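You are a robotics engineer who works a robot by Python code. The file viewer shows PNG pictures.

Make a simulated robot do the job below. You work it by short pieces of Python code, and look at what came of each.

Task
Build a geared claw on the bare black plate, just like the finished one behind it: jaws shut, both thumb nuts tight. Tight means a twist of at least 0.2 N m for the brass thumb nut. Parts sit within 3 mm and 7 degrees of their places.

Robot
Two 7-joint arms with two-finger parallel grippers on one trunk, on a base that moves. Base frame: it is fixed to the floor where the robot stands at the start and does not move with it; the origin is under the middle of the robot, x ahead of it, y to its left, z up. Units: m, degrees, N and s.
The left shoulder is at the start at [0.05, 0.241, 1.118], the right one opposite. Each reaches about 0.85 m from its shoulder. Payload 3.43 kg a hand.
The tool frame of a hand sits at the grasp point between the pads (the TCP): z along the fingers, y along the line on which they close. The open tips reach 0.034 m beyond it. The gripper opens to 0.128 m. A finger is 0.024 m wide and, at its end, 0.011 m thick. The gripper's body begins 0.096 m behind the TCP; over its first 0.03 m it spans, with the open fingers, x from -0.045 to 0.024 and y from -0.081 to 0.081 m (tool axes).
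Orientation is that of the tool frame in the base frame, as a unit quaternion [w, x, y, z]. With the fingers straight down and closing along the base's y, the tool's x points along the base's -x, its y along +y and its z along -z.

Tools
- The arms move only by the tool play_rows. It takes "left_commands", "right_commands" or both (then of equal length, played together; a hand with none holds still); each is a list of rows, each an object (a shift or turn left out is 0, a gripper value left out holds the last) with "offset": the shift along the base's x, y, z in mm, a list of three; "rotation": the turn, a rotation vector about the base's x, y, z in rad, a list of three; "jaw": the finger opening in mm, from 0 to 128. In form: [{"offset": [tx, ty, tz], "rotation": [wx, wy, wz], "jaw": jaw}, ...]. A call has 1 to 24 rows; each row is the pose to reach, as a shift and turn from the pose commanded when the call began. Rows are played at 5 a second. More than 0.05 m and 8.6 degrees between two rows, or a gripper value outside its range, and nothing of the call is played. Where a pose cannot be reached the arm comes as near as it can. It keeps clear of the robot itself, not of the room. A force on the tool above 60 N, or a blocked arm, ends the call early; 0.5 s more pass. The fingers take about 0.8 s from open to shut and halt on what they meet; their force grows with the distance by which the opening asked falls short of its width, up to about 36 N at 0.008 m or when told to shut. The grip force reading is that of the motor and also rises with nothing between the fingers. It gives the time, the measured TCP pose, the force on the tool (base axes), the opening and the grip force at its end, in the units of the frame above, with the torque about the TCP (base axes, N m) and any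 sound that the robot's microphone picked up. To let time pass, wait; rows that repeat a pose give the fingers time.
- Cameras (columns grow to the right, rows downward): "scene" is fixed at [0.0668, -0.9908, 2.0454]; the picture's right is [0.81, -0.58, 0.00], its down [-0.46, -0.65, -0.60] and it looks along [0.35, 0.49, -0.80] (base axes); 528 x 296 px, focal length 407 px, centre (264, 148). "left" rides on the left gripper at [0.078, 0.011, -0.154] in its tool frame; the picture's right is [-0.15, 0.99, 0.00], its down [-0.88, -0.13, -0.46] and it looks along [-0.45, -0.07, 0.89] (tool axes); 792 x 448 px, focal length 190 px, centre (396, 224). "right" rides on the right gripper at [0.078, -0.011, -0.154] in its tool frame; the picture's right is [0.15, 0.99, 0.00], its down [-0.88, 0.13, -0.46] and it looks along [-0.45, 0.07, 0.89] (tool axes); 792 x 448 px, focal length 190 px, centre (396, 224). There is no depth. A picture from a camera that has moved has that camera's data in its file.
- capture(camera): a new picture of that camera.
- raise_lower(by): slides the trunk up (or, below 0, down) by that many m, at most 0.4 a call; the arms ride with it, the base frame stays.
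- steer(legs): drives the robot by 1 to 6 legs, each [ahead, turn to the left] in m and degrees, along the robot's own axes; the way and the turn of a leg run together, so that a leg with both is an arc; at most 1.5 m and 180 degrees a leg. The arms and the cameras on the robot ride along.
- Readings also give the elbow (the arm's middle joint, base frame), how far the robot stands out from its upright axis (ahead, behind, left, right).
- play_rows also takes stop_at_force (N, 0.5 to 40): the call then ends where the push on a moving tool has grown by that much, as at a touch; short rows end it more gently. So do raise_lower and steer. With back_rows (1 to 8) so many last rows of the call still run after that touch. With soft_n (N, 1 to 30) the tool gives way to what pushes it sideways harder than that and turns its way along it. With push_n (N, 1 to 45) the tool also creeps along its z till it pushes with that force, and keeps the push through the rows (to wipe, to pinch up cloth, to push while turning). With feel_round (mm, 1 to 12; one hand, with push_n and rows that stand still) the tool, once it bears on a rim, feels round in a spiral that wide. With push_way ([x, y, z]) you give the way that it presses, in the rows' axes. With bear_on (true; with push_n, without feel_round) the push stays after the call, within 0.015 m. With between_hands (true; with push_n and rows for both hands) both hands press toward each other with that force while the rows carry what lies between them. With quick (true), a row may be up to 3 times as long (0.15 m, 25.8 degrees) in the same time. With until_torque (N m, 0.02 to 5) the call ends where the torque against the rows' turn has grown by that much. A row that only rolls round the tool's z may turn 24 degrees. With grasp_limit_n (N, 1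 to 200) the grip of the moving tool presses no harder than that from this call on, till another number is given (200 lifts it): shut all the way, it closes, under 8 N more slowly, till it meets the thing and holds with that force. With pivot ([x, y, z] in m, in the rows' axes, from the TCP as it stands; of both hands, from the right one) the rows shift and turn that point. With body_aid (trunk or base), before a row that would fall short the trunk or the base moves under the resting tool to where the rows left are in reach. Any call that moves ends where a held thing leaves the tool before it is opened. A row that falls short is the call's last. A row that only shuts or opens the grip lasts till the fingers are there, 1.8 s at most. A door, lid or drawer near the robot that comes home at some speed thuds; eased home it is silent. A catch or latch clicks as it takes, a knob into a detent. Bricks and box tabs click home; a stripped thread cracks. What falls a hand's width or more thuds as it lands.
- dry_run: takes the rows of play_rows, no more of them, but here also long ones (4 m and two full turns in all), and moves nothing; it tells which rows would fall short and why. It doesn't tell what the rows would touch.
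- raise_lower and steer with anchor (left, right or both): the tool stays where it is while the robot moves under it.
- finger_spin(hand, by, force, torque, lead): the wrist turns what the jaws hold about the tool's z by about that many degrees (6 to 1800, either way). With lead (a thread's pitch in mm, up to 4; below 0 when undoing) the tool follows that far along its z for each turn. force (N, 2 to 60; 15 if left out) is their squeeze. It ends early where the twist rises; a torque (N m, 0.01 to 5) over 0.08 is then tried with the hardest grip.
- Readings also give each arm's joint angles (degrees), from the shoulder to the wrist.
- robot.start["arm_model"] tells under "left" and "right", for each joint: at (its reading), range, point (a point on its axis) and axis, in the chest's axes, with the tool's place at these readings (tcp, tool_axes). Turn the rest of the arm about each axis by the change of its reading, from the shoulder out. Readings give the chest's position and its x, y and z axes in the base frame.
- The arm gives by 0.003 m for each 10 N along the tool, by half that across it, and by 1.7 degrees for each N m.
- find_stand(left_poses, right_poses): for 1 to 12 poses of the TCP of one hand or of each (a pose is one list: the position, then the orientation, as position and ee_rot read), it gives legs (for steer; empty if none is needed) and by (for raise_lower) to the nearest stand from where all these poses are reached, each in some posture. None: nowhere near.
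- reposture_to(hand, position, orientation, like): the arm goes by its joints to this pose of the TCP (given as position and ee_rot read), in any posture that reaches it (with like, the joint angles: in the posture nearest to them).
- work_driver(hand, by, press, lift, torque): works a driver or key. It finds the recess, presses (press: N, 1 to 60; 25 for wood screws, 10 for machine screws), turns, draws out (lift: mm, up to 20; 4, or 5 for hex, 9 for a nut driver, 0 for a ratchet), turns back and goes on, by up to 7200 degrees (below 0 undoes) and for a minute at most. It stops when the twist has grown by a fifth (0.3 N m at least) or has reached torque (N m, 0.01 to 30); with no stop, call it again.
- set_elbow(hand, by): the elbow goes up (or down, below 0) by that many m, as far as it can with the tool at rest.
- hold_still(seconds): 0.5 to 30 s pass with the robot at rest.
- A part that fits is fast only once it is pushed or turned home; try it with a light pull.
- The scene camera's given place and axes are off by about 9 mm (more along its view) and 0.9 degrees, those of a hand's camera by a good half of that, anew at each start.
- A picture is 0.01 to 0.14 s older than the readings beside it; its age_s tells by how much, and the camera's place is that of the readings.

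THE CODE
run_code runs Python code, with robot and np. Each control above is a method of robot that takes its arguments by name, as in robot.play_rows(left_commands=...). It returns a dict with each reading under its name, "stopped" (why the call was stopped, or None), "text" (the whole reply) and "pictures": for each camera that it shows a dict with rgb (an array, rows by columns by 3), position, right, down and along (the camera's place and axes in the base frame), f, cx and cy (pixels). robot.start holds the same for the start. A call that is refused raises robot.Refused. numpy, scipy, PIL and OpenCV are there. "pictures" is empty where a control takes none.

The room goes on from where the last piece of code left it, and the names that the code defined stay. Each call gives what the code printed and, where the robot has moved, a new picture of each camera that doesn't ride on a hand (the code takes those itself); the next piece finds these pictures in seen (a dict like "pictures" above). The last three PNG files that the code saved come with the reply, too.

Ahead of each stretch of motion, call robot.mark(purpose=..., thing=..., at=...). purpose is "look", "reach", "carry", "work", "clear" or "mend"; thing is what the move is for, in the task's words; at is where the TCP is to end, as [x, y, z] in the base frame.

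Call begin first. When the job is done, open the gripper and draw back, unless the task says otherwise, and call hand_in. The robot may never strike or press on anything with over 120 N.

Request:
begin()

```text
The code runs in /workdir/runs/start0.
t: 0.0
left_position: [0.4392, 0.0398, 1.0606]
left_ee_rot: [0.001, 0.0, 1.0, 0.0]
left_ft_force: [0.1, 0.3, -0.2]
left_torque: [-0.04, 0.01, 0.0]
left_gripper_width: 0.128
left_gripper_force: 0.1
left_joint angles: [120.6, 16.7, -97.9, 86.1, 119.1, -93.4, 68.3]
left_elbow: [0.3107, 0.3111, 1.2712]
right_position: [0.3086, -0.2084, 1.0823]
right_ee_rot: [-0.001, -0.001, 1.0, 0.002]
right_ft_force: [-0.4, 0.6, 0.1]
right_torque: [-0.01, 0.04, -0.01]
right_gripper_width: 0.1279
right_gripper_force: 0.0
right_joint angles: [-15.2, 136.2, 46.1, 122.4, -41.1, 82.9, -125.3]
right_elbow: [0.1256, -0.4448, 1.3401]
trunk travel left (down, up): [-0.289, 0.112]
robot x, y, heading: [0.0005, 0.0014, 0.2]
stands out: [0.484, 0.28, 0.373, 0.516]
chest position: [0.0001, -0.0006, 1.118]
chest axes: [[1.0, 0.0, 0.0], [0.0, 1.0, 0.0], [0.0, 0.0, 1.0]]
at 0 s; pictures: scene
```

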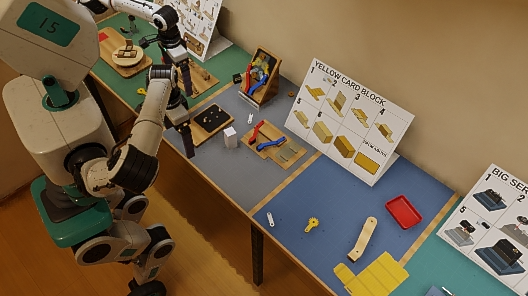

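```python
from PIL import Image
import json
print(robot.start.keys())
print(robot.start['text'])
print(robot.start['arm_model'])
def save(p,name,scale=1,crop=None):
    im=Image.fromarray(p['rgb'])
    if crop: im=im.crop(crop)
    if scale!=1: im=im.resize((int(im.width*scale),int(im.height*scale)),Image.LANCZOS)
    im.save(name)
P={}
for c in ['scene','left','right']:
    r=robot.capture(camera=c)
    P[c]=r['pictures'][c]
    print({k:v for k,v in P[c].items() if k!='rgb'})
save(P['scene'],'s.png',6,(160,30,330,180))
save(P['left'],'l.png',2)
save(P['right'],'r.png',2)
```

```text
dict_keys(['stopped', 'text', 't', 'left_position', 'left_ee_rot', 'left_ft_force', 'left_torque', 'left_gripper_width', 'left_gripper_force', 'left_joint angles', 'left_elbow', 'right_position', 'right_ee_rot', 'right_ft_force', 'right_torque', 'right_gripper_width', 'right_gripper_force', 'right_joint angles', 'right_elbow', 'trunk travel left (down, up)', 'robot x, y, heading', 'stands out', 'chest position', 'chest axes', 'pictures', 'arm_model'])
t: 0.0
left_position: [0.4392, 0.0398, 1.0606]
left_ee_rot: [0.001, 0.0, 1.0, 0.0]
left_ft_force: [0.1, 0.3, -0.2]
left_torque: [-0.04, 0.01, 0.0]
left_gripper_width: 0.128
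left_gripper_force: 0.1
left_joint angles: [120.6, 16.7, -97.9, 86.1, 119.1, -93.4, 68.3]
left_elbow: [0.3107, 0.3111, 1.2712]
right_position: [0.3086, -0.2084, 1.0823]
right_ee_rot: [-0.001, -0.001, 1.0, 0.002]
right_ft_force: [-0.4, 0.6, 0.1]
right_torque: [-0.01, 0.04, -0.01]
right_gripper_width: 0.1279
right_gripper_force: 0.0
right_joint angles: [-15.2, 136.2, 46.1, 122.4, -41.1, 82.9, -125.3]
right_elbow: [0.1256, -0.4448, 1.3401]
trunk travel left (down, up): [-0.289, 0.112]
robot x, y, heading: [0.0005, 0.0014, 0.2]
stands out: [0.484, 0.28, 0.373, 0.516]
chest position: [0.0001, -0.0006, 1.118]
chest axes: [[1.0, 0.0, 0.0], [0.0, 1.0, 0.0], [0.0, 0.0, 1.0]]
{'left': {'at': [120.62, 16.67, -97.88, 86.13, 119.06, -93.41, 68.3], 'range': [[-66.0, 170.0], [-23.0, 147.0], [-147.0, 147.0], [2.0, 144.0], [-164.0, 164.0], [-115.0, 115.0], [-172.0, 172.0]], 'point': [[0.05, 0.1767, 0.0], [0.05, 0.2411, 0.0], [0.1267, 0.2678, 0.0454], [0.3119, 0.3111, 0.1518], [0.3633, 0.2291, 0.1672], [0.4387, 0.0399, 0.1793], [0.4387, 0.0399, 0.1243]], 'axis': [[0.0, -1.0, 0.0], [-0.5093, 0.0, 0.8606], [-0.8244, -0.2869, -0.4879], [0.4706, 0.1314, -0.8725], [-0.3692, 0.9274, -0.0595], [-0.9291, -0.3699, -0.0001], [-0.0001, 0.0, 1.0]], 'slides': [False, False, False, False, False, False, False], 'tcp': [0.4387, 0.0399, -0.0567], 'tool_axes': [[-1.0, -0.0001, -0.0001], [-0.0001, 1.0, 0.0], [0.0001, 0.0, -1.0]]}, 'right': {'at': [-15.24, 136.25, 46.09, 122.4, -41.05, 82.91, -125.28], 'range': [[-66.0, 170.0], [-23.0, 147.0], [-147.0, 147.0], [2.0, 144.0], [-164.0, 164.0], [-115.0, 115.0], [-172.0, 172.0]], 'point': [[0.05, -0.1768, 0.0], [0.05, -0.2412, 0.0], [0.0677, -0.3055, 0.0648], [0.1249, -0.4451, 0.222], [0.1917, -0.3735, 0.2253], [0.3088, -0.2082, 0.2005], [0.3088, -0.2081, 0.1455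]], 'axis': [[0.0, -1.0, 0.0], [-0.9648, 0.0, 0.2629], [0.1899, -0.6915, 0.6969], [-0.569, 0.501, 0.6521], [0.5738, 0.8099, -0.1216], [-0.816, 0.5781, 0.0003], [0.0008, 0.0017, -1.0]], 'slides': [False, False, False, False, False, False, False], 'tcp': [0.309, -0.2078, -0.0355], 'tool_axes': [[-1.0, 0.0006, -0.0008], [0.0006, 1.0, 0.0017], [0.0008, 0.0017, -1.0]]}}
{'position': array([ 0.0668, -0.9908,  2.0454]), 'right': array([ 0.8132, -0.582 ,  0.    ]), 'down': array([-0.4634, -0.6475, -0.6049]), 'along': array([ 0.3521,  0.4919, -0.7963]), 'f': 406.6, 'cx': 264.0, 'cy': 148.0, 'age_s': 0.029}
{'position': array([0.3606, 0.052 , 1.2153]), 'right': array([0.1467, 0.9891, 0.0012]), 'down': array([ 0.8805, -0.1311,  0.4556]), 'along': array([ 0.4509, -0.0658, -0.8902]), 'f': 190.1, 'cx': 396.0, 'cy': 224.0, 'age_s': 0.031}
{'position': array([ 0.2309, -0.2192,  1.2376]), 'right': array([-0.1463,  0.9892,  0.0021]), 'down': array([0.88  , 0.1292, 0.457 ]), 'along': array([ 0.4518,  0.0687, -0.8894]), 'f': 190.1, 'cx': 396.0, 'cy': 224.0, 'age_s': 0.051}
at 0 s; pictures: s.png, l.png, r.png
```

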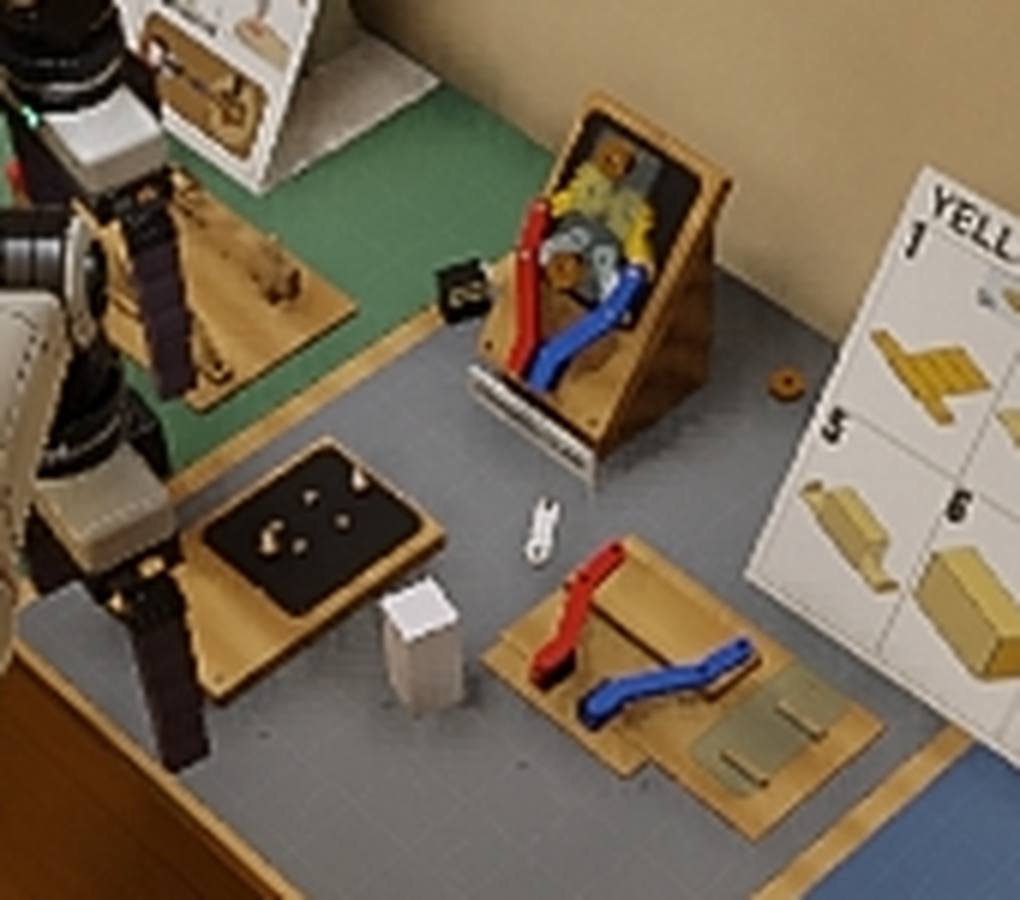

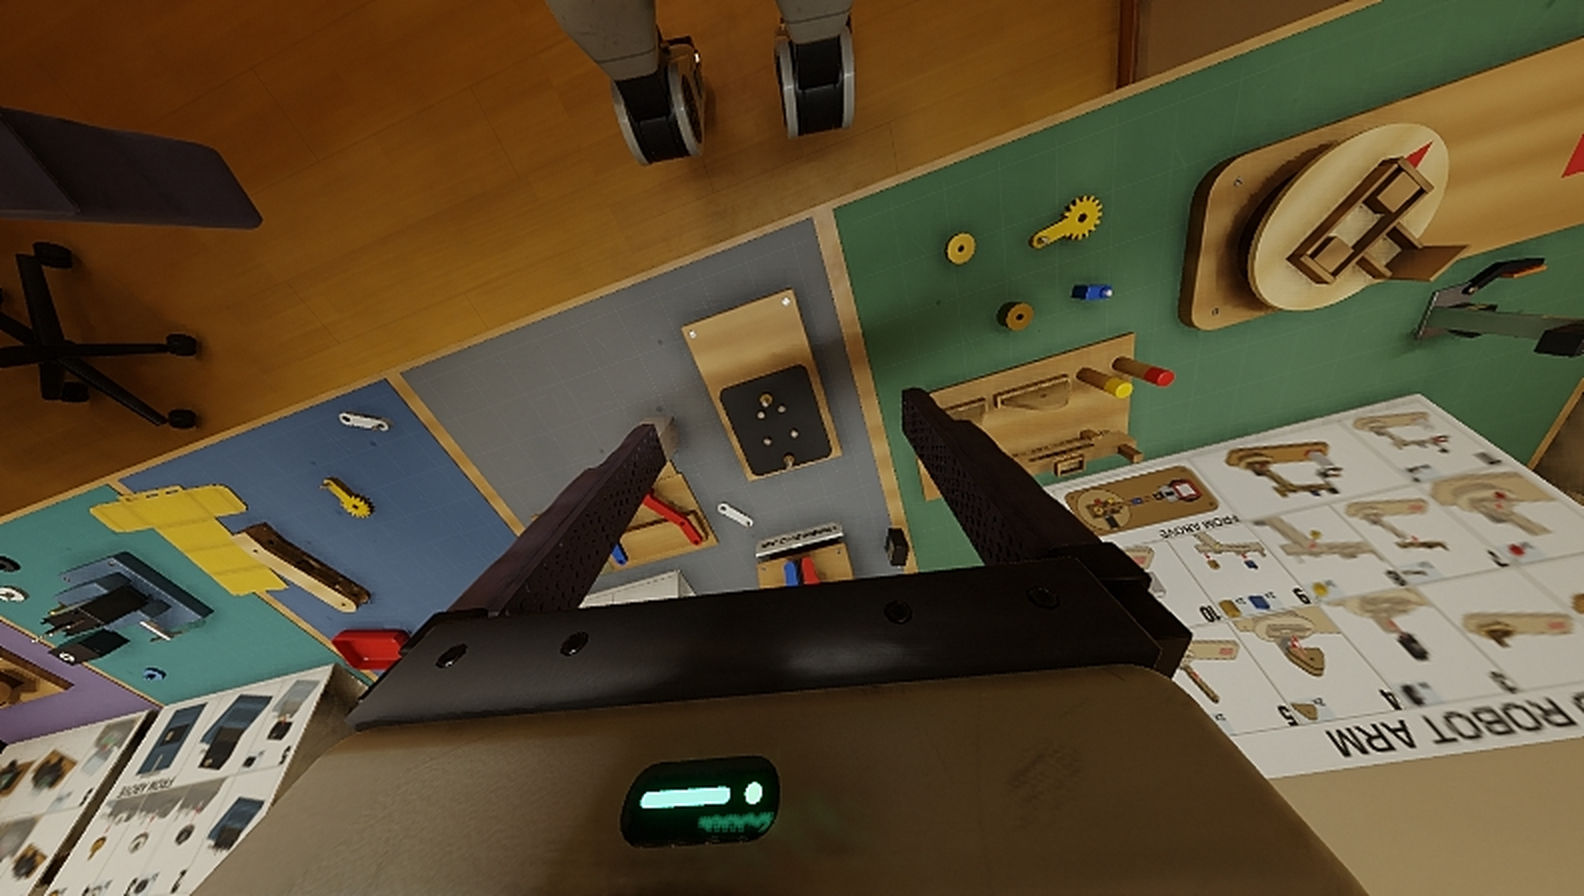

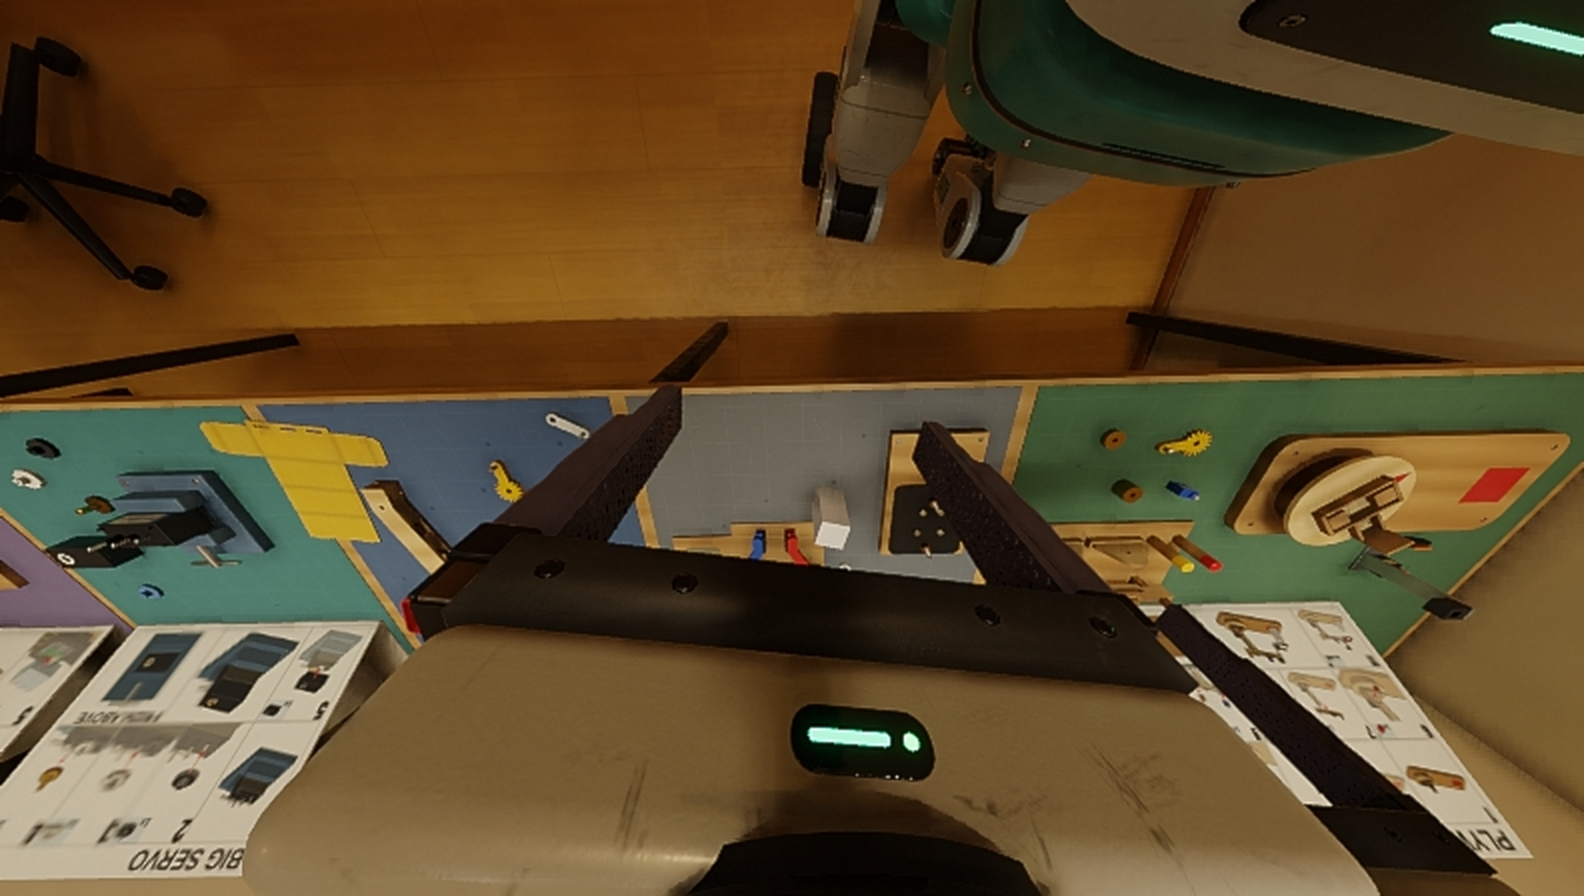

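```python
def cap(c,n=1):
    ims=[]
    for i in range(n):
        p=robot.capture(camera=c)['pictures'][c]
        ims.append(p['rgb'].astype(float))
    p=dict(p); p['rgb']=np.clip(np.mean(ims,0)+0.5,0,255).astype(np.uint8); p['std']=np.std(ims,0).mean()
    return p
import time
t=time.time()
S0=cap('scene',6); L0=cap('left',4); R0=cap('right',4)
print(S0['std'],L0['std'],time.time()-t)
save(S0,'s.png',3)
save(S0,'s2.png',14,(225,40,300,115))
save(L0,'l.png',5,(320,80,600,310))
```

```text
0.6783413996921341 1.8766593066215054 4.735570669174194
at 0 s; pictures: s.png, s2.png, l.png
```

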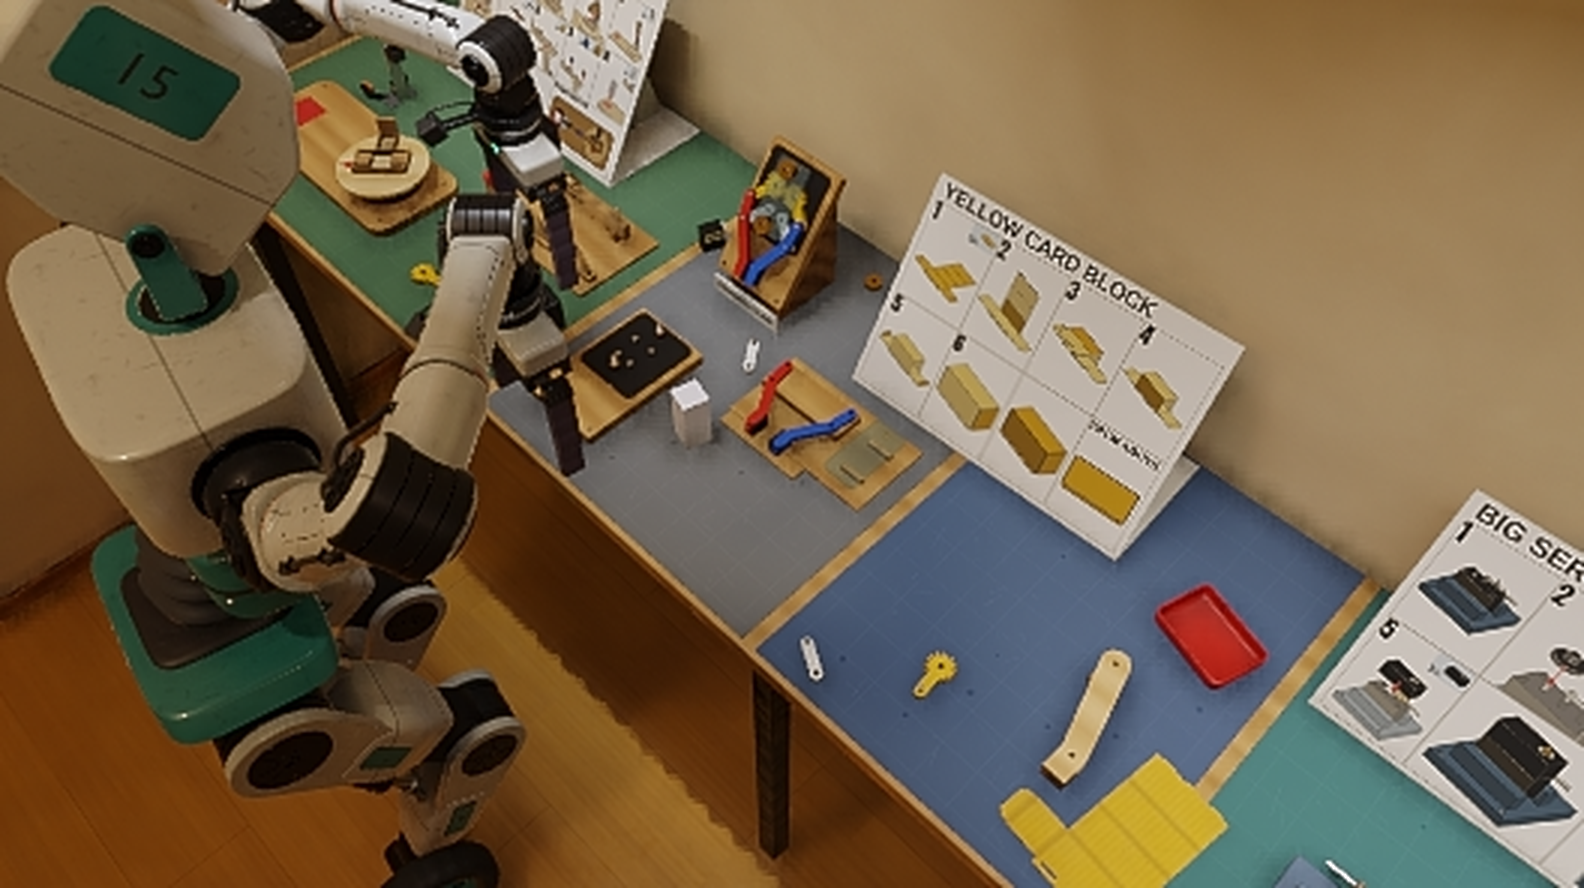

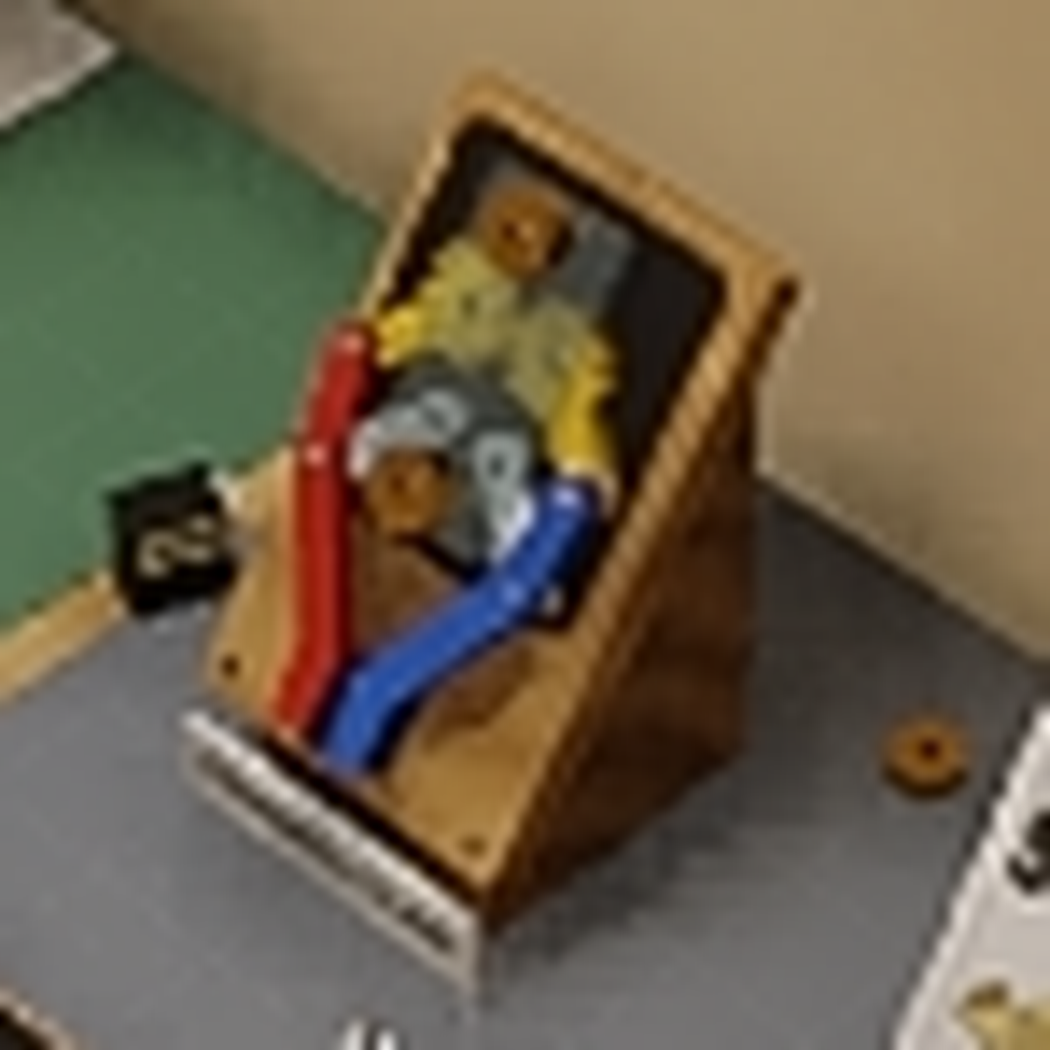

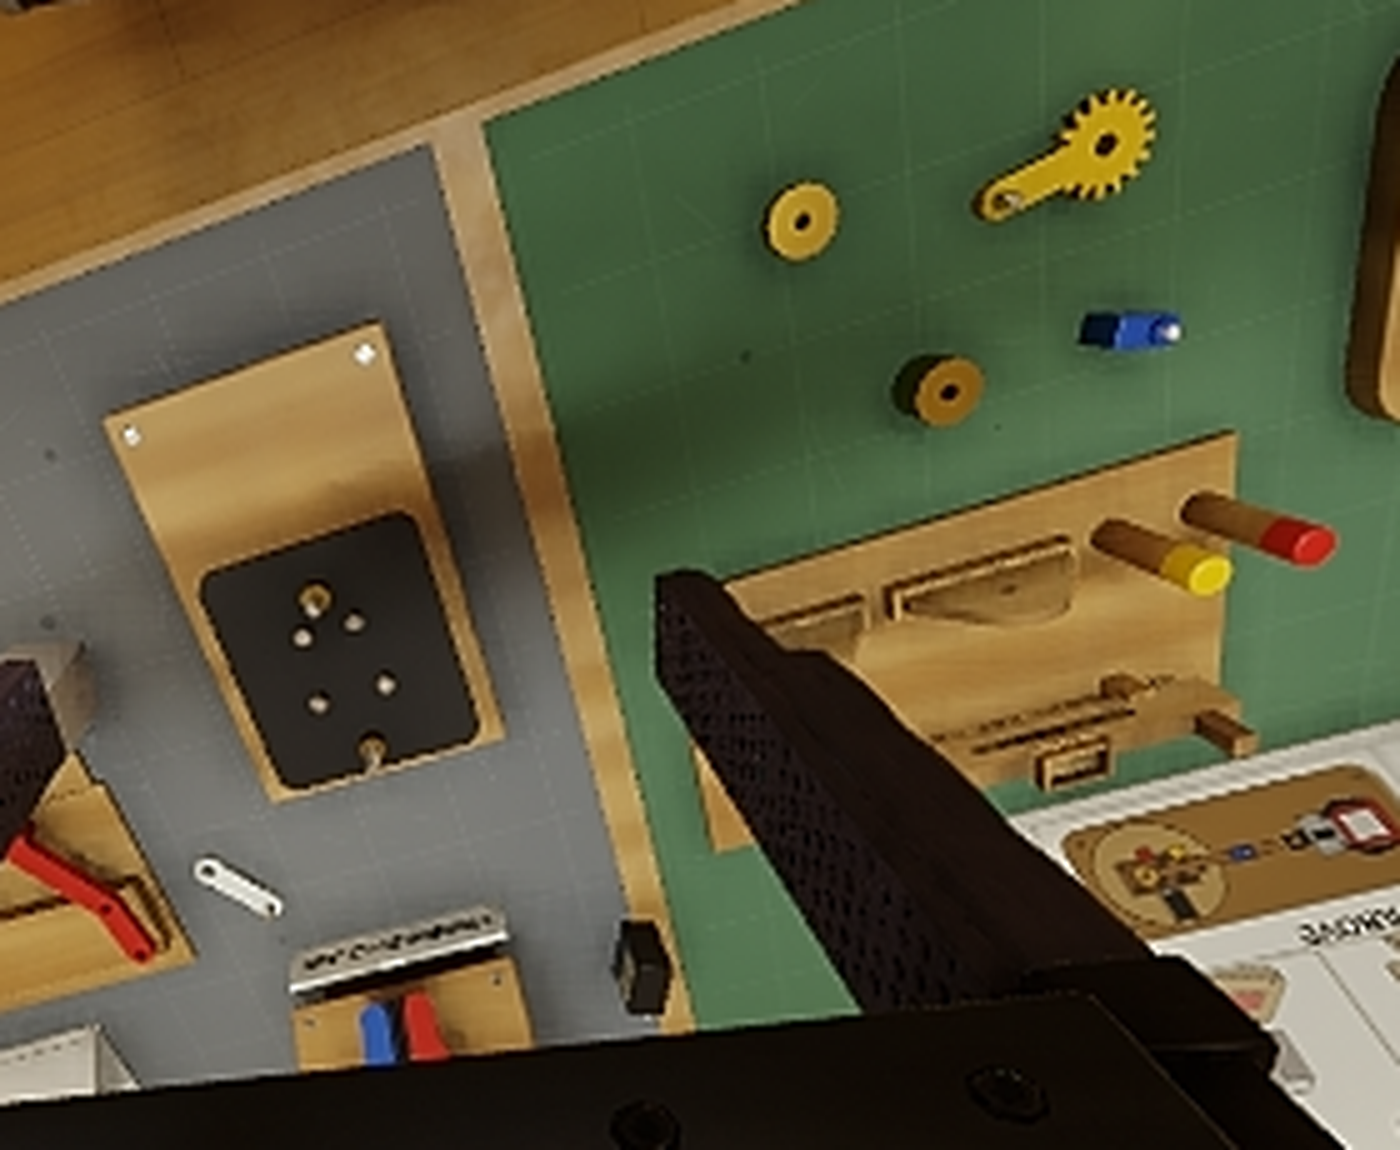

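```python
import cv2
from scipy.spatial.transform import Rotation as Rot
def ray(p,u,v):
    d=np.array(p['along'])+np.array(p['right'])*(u-p['cx'])/p['f']+np.array(p['down'])*(v-p['cy'])/p['f']
    return np.array(p['position']),d/np.linalg.norm(d)
def onz(p,u,v,z):
    o,d=ray(p,u,v); return o+d*(z-o[2])/d[2]
def proj(p,X):
    X=np.asarray(X,float)-p['position']
    z=X@p['along']
    return np.stack([p['cx']+p['f']*(X@p['right'])/z,p['cy']+p['f']*(X@p['down'])/z],-1)
def tri(obs):
    A=np.zeros((3,3));b=np.zeros(3)
    for p,u,v in obs:
        o,d=ray(p,u,v);M=np.eye(3)-np.outer(d,d);A+=M;b+=M@o
    X=np.linalg.solve(A,b)
    return X,[np.round(proj(p,X)-[u,v],2) for p,u,v in obs]
# continuous pixel coords (pixel i spans i..i+1)
print('gearL',tri([(L0,320+1105/5,80+145/5),(R0,1197/2,442/2),(S0,424/3,274/3)]))
print('nutA',tri([(L0,320+802/5,80+221/5),(R0,1114/2,438/2)]))
print('nutB',tri([(L0,320+948/5,80+392/5),(R0,1130/2,492/2)]))
print('gearR',tri([(L0,360/2,506/2),(R0,508/2,489/2),(S0,940/3,666/3)]))
print('linkR',tri([(L0,364/2,421/2),(R0,568/2,426/2),(S0,811/3,658/3)]))
print('link2',tri([(L0,735/2,515/2),(S0,751/3,355/3)]))
print('screw',tri([(L0,320+365/5,80+354/5),(R0,983/2,439/2)]))
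def ortho(p,x0,x1,y0,y1,z,res=0.0005,grid=0.05,name=None):
    # picture: up = +x, left = +y
    xs=np.arange(x1,x0,-res); ys=np.arange(y1,y0,-res)
    X,Y=np.meshgrid(xs,ys,indexing='ij')
    uv=proj(p,np.stack([X,Y,np.full_like(X,z)],-1)).astype(np.float32)-0.5
    im=cv2.remap(p['rgb'],uv[...,0],uv[...,1],cv2.INTER_CUBIC)
    im=np.ascontiguousarray(im)
    if grid:
        for gx in np.arange(np.ceil(x0/grid)*grid,x1,grid):
            r=int(round((x1-gx)/res)); 
            cv2.putText(im,'%.3f'%gx,(0,r-2),0,0.4,(0,255,255),1)
            for gy in np.arange(np.ceil(y0/grid)*grid,y1,grid):
                c=int(round((y1-gy)/res)); cv2.drawMarker(im,(c,r),(0,255,255),cv2.MARKER_CROSS,5,1)
        for gy in np.arange(np.ceil(y0/grid)*grid,y1,grid):
            c=int(round((y1-gy)/res)); cv2.putText(im,'%.3f'%gy,(c-20,12),0,0.4,(0,255,255),1)
    if name: Image.fromarray(im).save(name)
    return im
```

```text
gearL (array([0.36818877, 0.32624346, 0.80345425]), [array([ 1.83, -2.14]), array([0.49, 0.21]), array([1.02, 0.4 ])])
nutA (array([0.37857861, 0.21314946, 0.80595664]), [array([ 0.45, -0.95]), array([-0.65,  0.47])])
nutB (array([0.44993243, 0.27409695, 0.80933597]), [array([ 0.49, -0.91]), array([-0.63,  0.49])])
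gearR (array([ 0.5762383 , -0.56925128,  0.79137408]), [array([ 0.87, -0.17]), array([-0.97, -0.82]), array([ 0.25, -0.76])])
linkR (array([ 0.46284087, -0.47590287,  0.79450069]), [array([ 2.1 , -0.06]), array([-2.08, -1.46]), array([ 0.22, -1.14])])
link2 (array([ 0.65827802, -0.0685823 ,  0.80339315]), [array([0.07, 0.22]), array([-0.06,  0.13])])
screw (array([0.39917323, 0.04145499, 0.81975758]), [array([ 0.31, -1.19]), array([-0.63,  0.74])])
at 0 s; pictures: none, as the robot has not moved
```

```python
ortho(S0,0.25,1.0,-0.8,0.45,0.80,res=0.001,grid=0.1,name='s.png')
ortho(L0,0.25,0.85,-0.35,0.45,0.80,res=0.0006,grid=0.1,name='l.png')
ortho(R0,0.25,0.85,-0.8,0.45,0.80,res=0.001,grid=0.1,name='r.png')
```

```text
at 0 s; pictures: s.png, l.png, r.png
```

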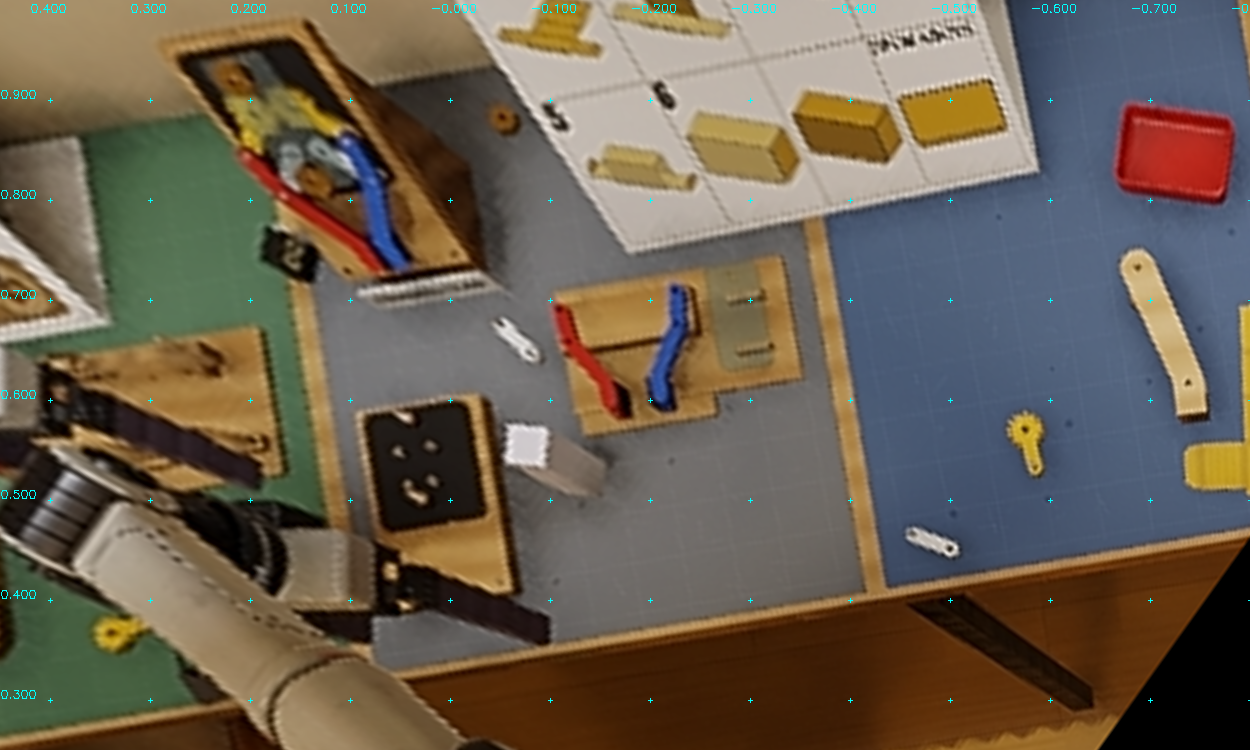

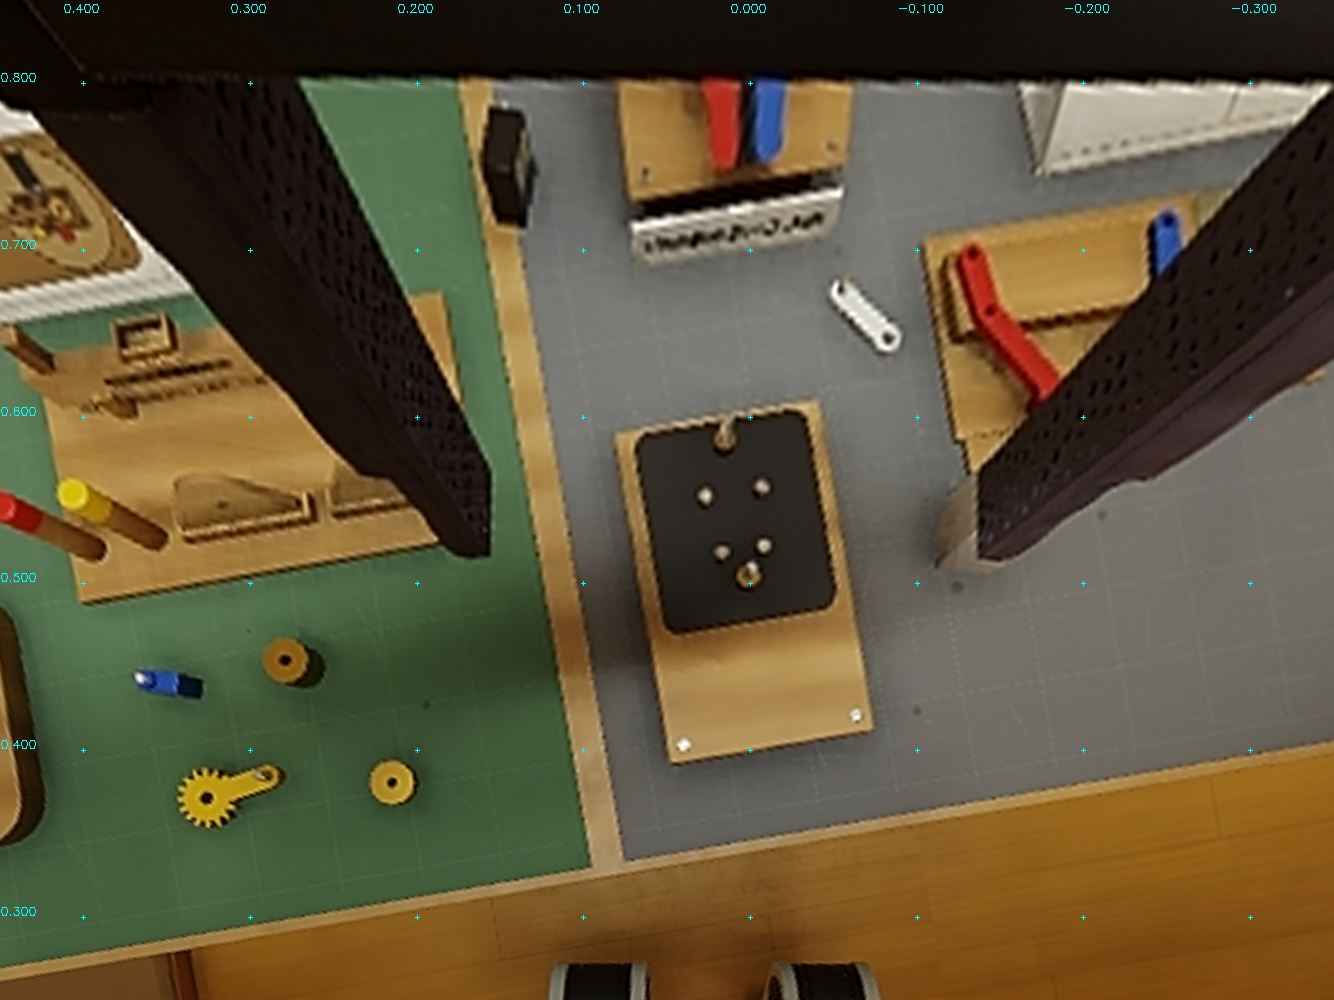

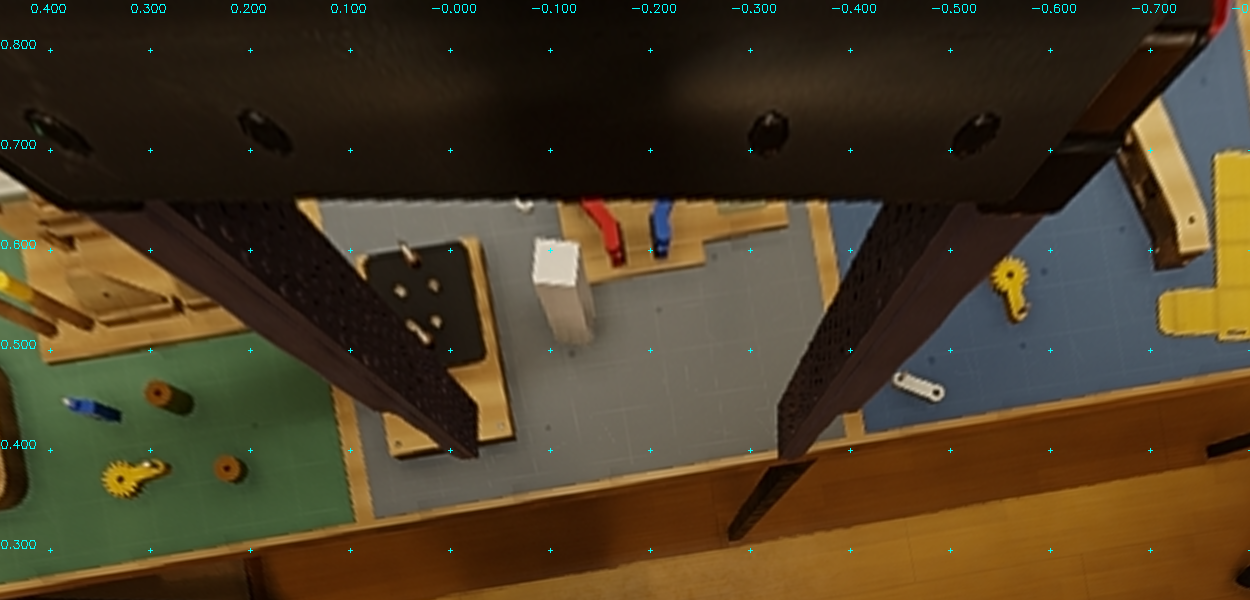

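```python
print('box top',tri([(R0,832/2,533/2),(S0,160+421/6,30+608/6)]))
print('far nut',onz(S0,160+787/6,30+380/6,0.803))
print('model screws',tri([(L0,320+497/5,80+980/5),(S0,225+232/14,40+664/14)]),tri([(L0,320+309/5,80+1023/5),(S0,225+472/14,40+845/14)]))
print('wheels',tri([(L0,660/2,110/2),(R0,850/2,205/2)]),tri([(L0,815/2,90/2),(R0,985/2,222/2)]))
R_DOWN=np.diag([-1.,1,-1])
def Rpsi(psi,pitch=0,roll=0):
    # psi: heading of the camera's view; pitch>0: fingers lean toward that heading
    return Rot.from_euler('ZYX',[psi,-pitch,roll],degrees=True).as_matrix()@R_DOWN
def q_of(R):
    x,y,z,w=Rot.from_matrix(R).as_quat(); return [float(w),float(x),float(y),float(z)]
def R_of(q): return Rot.from_quat([q[1],q[2],q[3],q[0]]).as_matrix()
def pose(p,psi,pitch=0): return [float(a) for a in p]+q_of(Rpsi(psi,pitch))
z=0.826
lp=[pose([0.382,0.297,z],-68),pose([0.53,0.055,z+.02],125),pose([0.378,0.213,z],-60)]
rp=[pose([0.545,-0.58,z],-163),pose([0.463,-0.476,z],-112),pose([0.66,-0.07,z],43),pose([0.67,-0.135,z+.015],15),pose([0.69,-0.24,z+.015],0),pose([0.68,-0.30,z+.01],9),pose([0.53,-0.04,z+.02],-105)]
print(robot.find_stand(left_poses=lp,right_poses=rp)['text'])
print(robot.find_stand(right_poses=[pose([0.885,-0.055,z],-20)])['text'])
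print(robot.find_stand(right_poses=[pose([0.885,-0.055,z],10,20)])['text'])
print(robot.find_stand(right_poses=[pose([0.885,-0.055,z],10,35)])['text'])
```

```text
box top (array([ 0.5309391 , -0.12358053,  0.86488846]), [array([0.03, 0.07]), array([0.01, 0.05])])
far nut [ 0.88131893 -0.05232694  0.803     ]
model screws (array([0.70473617, 0.06209396, 0.845841  ]), [array([0.21, 0.45]), array([-0.09,  0.28])]) (array([ 0.72151247, -0.03840614,  0.84354729]), [array([0.15, 0.38]), array([-0.09,  0.24])])
wheels (array([ 0.13701113, -0.12459939,  0.44301367]), [array([-0.22,  2.01]), array([ 0.94, -1.36])]) (array([0.13363763, 0.12486527, 0.42311884]), [array([ 0.52, -2.28]), array([-1.23,  1.4 ])])
legs: [[0.15, 0.0], [0.0, 15.0]]
by: 0.0
legs: [[0.0, -45.0], [0.2121, 0.0], [0.0, 135.0]]
by: 0.0
legs: [[0.15, 0.0], [0.0, 30.0]]
by: 0.0
legs: [[0.15, 0.0], [0.0, 30.0]]
by: 0.0
at 0 s; pictures: scene
```

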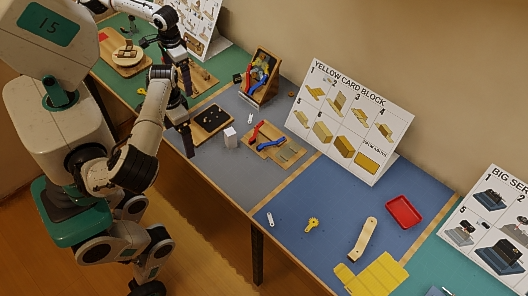

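```python
from scipy.optimize import least_squares
AM=robot.start['arm_model']
def fk(hand,q,full=False):
    m=AM[hand]; R=np.eye(3); t=np.zeros(3); pts=[]
    for i in range(7):
        a=np.array(m['axis'][i]); a/=np.linalg.norm(a); p=np.array(m['point'][i])
        pts.append(R@p+t)
        Ri=Rot.from_rotvec(a*np.radians(q[i]-m['at'][i])).as_matrix()
        t=t+R@(p-Ri@p); R=R@Ri
    tcp=R@np.array(m['tcp'])+t; Rt=R@np.array(m['tool_axes']).T
    return (tcp,Rt,pts) if full else (tcp,Rt)
for h in ['left','right']:
    q=list(AM[h]['at'])
    for e in [2,20,40,144]:
        q[3]=e; _,_,pts=fk(h,q,True); print(h,e,np.linalg.norm(pts[5]-pts[1]).round(3))
def wrist_dist(hand,stand,p,R,dz=0):
    Rb=Rot.from_euler('z',stand[2],degrees=True).as_matrix()
    sh=np.array([stand[0],stand[1],1.118+dz])+Rb@np.array([0.05,0.241 if hand=='left' else -0.241,0])
    w=np.array(p)-R[:,2]*0.236
    return round(float(np.linalg.norm(w-sh)),3)
for st in [(0,0,0),(0.12,0.01,9.5),(0.15,0.012,9.5),(0.17,0.014,9.5),(0.15,0.02,15),(0.15,0.02,30),(0.16,0.02,40)]:
    print(st,[wrist_dist('left',st,p[:3],R_of(p[3:])) for p in lp],[wrist_dist('right',st,p[:3],R_of(p[3:])) for p in rp],[wrist_dist('right',st,[0.885,-0.055,z],Rpsi(10,a)) for a in (0,15,30)])
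```

```text
left 2 0.611
left 20 0.608
left 40 0.587
left 144 0.227
right 2 0.611
right 20 0.608
right 40 0.587
right 144 0.227
(0, 0, 0) [0.341, 0.516, 0.334] [0.603, 0.478, 0.636, 0.63, 0.641, 0.634, 0.522] [0.857, 0.797, 0.743]
(0.12, 0.01, 9.5) [0.262, 0.449, 0.258] [0.496, 0.365, 0.478, 0.47, 0.483, 0.48, 0.369] [0.698, 0.638, 0.585]
(0.15, 0.012, 9.5) [0.233, 0.424, 0.23] [0.478, 0.347, 0.449, 0.441, 0.453, 0.451, 0.343] [0.668, 0.608, 0.555]
(0.17, 0.014, 9.5) [0.213, 0.408, 0.211] [0.467, 0.336, 0.43, 0.421, 0.434, 0.432, 0.325] [0.649, 0.589, 0.536]
(0.15, 0.02, 15) [0.254, 0.448, 0.254] [0.478, 0.347, 0.424, 0.416, 0.433, 0.434, 0.315] [0.643, 0.583, 0.53]
(0.15, 0.02, 30) [0.317, 0.5, 0.313] [0.479, 0.351, 0.363, 0.36, 0.386, 0.393, 0.252] [0.584, 0.524, 0.472]
(0.16, 0.02, 40) [0.348, 0.521, 0.34] [0.49, 0.365, 0.318, 0.319, 0.356, 0.37, 0.203] [0.54, 0.481, 0.429]
at 0 s; pictures: none, as the robot has not moved
```

```python
def ony(p,u,v,y):
    o,d=ray(p,u,v); return (o+d*(y-o[1])/d[1]).round(3)
for y in (-0.13,-0.16,-0.19):
    print(y,'hip front top',ony(S0,325/3,605/3,y),'hip front bot',ony(S0,337/3,665/3,y),'hip back',ony(S0,165/3,715/3,y),'chest bot back',ony(S0,150/3,545/3,y),'chest top front',ony(S0,305/3,350/3,y),'chest top back',ony(S0,90/3,455/3,y))
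for u,v in [(300,404),(700,394),(1000,388),(1400,372)]:
    print(onz(R0,u/2,(v-4)/2,0.79).round(3))
for u,v in [(390,371),(820,207),(1370,0)]:
    print(onz(L0,u/2,v/2,0.79).round(3))
for zz in (0.65,0.75,0.85):
    print([onz(R0,u/2,v/2,zz).round(3) for u,v in [(1010,150),(1200,185),(1440,138),(1100,50)]])
```

```text
-0.13 hip front top [ 0.039 -0.13   0.847] hip front bot [ 0.016 -0.13   0.727] hip back [-0.158 -0.13   0.808] chest bot back [-0.065 -0.13   1.067] chest top front [ 0.137 -0.13   1.212] chest top back [-0.059 -0.13   1.205]
-0.16 hip front top [ 0.04  -0.16   0.889] hip front bot [ 0.017 -0.16   0.773] hip back [-0.15  -0.16   0.851] chest bot back [-0.061 -0.16   1.101] chest top front [ 0.135 -0.16   1.241] chest top back [-0.055 -0.16   1.234]
-0.19 hip front top [ 0.041 -0.19   0.93 ] hip front bot [ 0.019 -0.19   0.819] hip back [-0.142 -0.19   0.894] chest bot back [-0.056 -0.19   1.135] chest top front [ 0.132 -0.19   1.27 ] chest top back [-0.05  -0.19   1.263]
[ 0.481 -0.798  0.79 ]
[ 0.396 -0.308  0.79 ]
[0.335 0.054 0.79 ]
[0.246 0.521 0.79 ]
[ 0.411 -0.417  0.79 ]
[0.326 0.085 0.79 ]
[0.252 0.527 0.79 ]
[array([0.079, 0.033, 0.65 ]), array([0.078, 0.289, 0.65 ]), array([-0.01 ,  0.551,  0.65 ]), array([-0.022,  0.097,  0.65 ])]
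[array([ 0.105, -0.01 ,  0.75 ]), array([0.104, 0.203, 0.75 ]), array([0.031, 0.42 , 0.75 ]), array([0.021, 0.043, 0.75 ])]
[array([ 0.131, -0.053,  0.85 ]), array([0.13 , 0.116, 0.85 ]), array([0.072, 0.289, 0.85 ]), array([ 0.064, -0.011,  0.85 ])]
at 0 s; pictures: none, as the robot has not moved
```

```python
import pickle
LOG=[]; PIC={'S0':S0,'L0':L0,'R0':R0}
ST=dict(robot.start)
CMD={h:(np.array(ST[h+'_position']),R_of(ST[h+'_ee_rot'])) for h in ('left','right')}
for k,h in (('L0','left'),('R0','right')):
    PIC[k]['hand']=h; PIC[k]['tcp']=np.array(ST[h+'_position']); PIC[k]['R']=R_of(ST[h+'_ee_rot']); PIC[k]['q']=ST[h+'_joint angles']; PIC[k]['w']=0.128; PIC[k]['cmd']=CMD[h]
def ypr(R):
    a=Rot.from_matrix(R@R_DOWN).as_euler('ZYX',degrees=True); return np.array([a[0],-a[1],a[2]])
def upd(r,hands=('left','right'),quiet=False):
    global ST
    ST={**ST,**{k:v for k,v in r.items() if k!='pictures'}}; LOG.append({k:v for k,v in r.items() if k!='pictures'})
    if quiet: return r
    known=('t:','left_','right_','trunk travel','robot x','stands out','chest ')
    ex=[l for l in r['text'].split('\n') if not l.startswith(known)]
    print('t',r.get('t'),'stopped',r['stopped'],ex,'chest',r.get('chest position'))
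    for h in hands:
        print(' ',h,ST[h+'_position'],ypr(R_of(ST[h+'_ee_rot'])).round(2),'F',ST[h+'_ft_force'],'T',ST[h+'_torque'],'w',ST[h+'_gripper_width'],'gf',ST[h+'_gripper_force'],'q',ST[h+'_joint angles'])
    return r
def resync(h): CMD[h]=(np.array(ST[h+'_position']),R_of(ST[h+'_ee_rot']))
def shot(h,name,n=4):
    p=cap(h,n)
    if h!='scene':
        p.update(hand=h,tcp=np.array(ST[h+'_position']),R=R_of(ST[h+'_ee_rot']),q=ST[h+'_joint angles'],w=ST[h+'_gripper_width'],cmd=CMD[h],chest=(ST['chest position'],ST['chest axes']))
    PIC[name]=p; return p
robot.mark(purpose='reach',thing='white link',at=[0.66,-0.07,0.826])
r=upd(robot.steer(legs=[[0.147,18]]))
print(r['text'])
resync('left');resync('right')
shot('left','L1');shot('right','R1');shot('scene','S1')
save(PIC['L1'],'l.png',2);save(PIC['R1'],'r.png',2)
```

```text
t 1.7 stopped None [] chest [0.1443, 0.0229, 1.1168]
  left [0.5476, 0.1986, 1.0606] [18.42  0.11 -0.02] F [0.3, -0.1, 0.1] T [0.0, 0.03, -0.03] w 0.128 gf 0.0 q [120.6, 16.6, -97.8, 86.1, 119.0, -93.4, 68.4]
  right [0.5036, -0.0771, 1.0806] [18.3   0.02  0.11] F [-0.4, 0.6, 0.0] T [-0.02, -0.01, -0.01] w 0.1279 gf 0.1 q [-15.3, 136.2, 46.0, 122.4, -41.1, 82.9, -125.3]
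t: 1.7
left_position: [0.5476, 0.1986, 1.0606]
left_ee_rot: [0.001, -0.16, 0.987, 0.0]
left_ft_force: [0.3, -0.1, 0.1]
left_torque: [0.0, 0.03, -0.03]
left_gripper_width: 0.128
left_gripper_force: 0.0
left_joint angles: [120.6, 16.6, -97.8, 86.1, 119.0, -93.4, 68.4]
left_elbow: [0.3395, 0.4175, 1.2698]
right_position: [0.5036, -0.0771, 1.0806]
right_ee_rot: [0.0, -0.159, 0.987, 0.001]
right_ft_force: [-0.4, 0.6, 0.0]
right_torque: [-0.02, -0.01, -0.01]
right_gripper_width: 0.1279
right_gripper_force: 0.1
right_joint angles: [-15.3, 136.2, 46.0, 122.4, -41.1, 82.9, -125.3]
right_elbow: [0.3991, -0.3596, 1.3391]
trunk travel left (down, up): [-0.289, 0.112]
robot x, y, heading: [0.1466, 0.0235, 18.2]
stands out: [0.484, 0.28, 0.373, 0.516]
chest position: [0.1443, 0.0229, 1.1168]
chest axes: [[0.9492, 0.3146, -0.0003], [-0.3146, 0.9492, -0.0001], [0.0002, 0.0002, 1.0]]
at 2 s; pictures: scene, l.png, r.png
```

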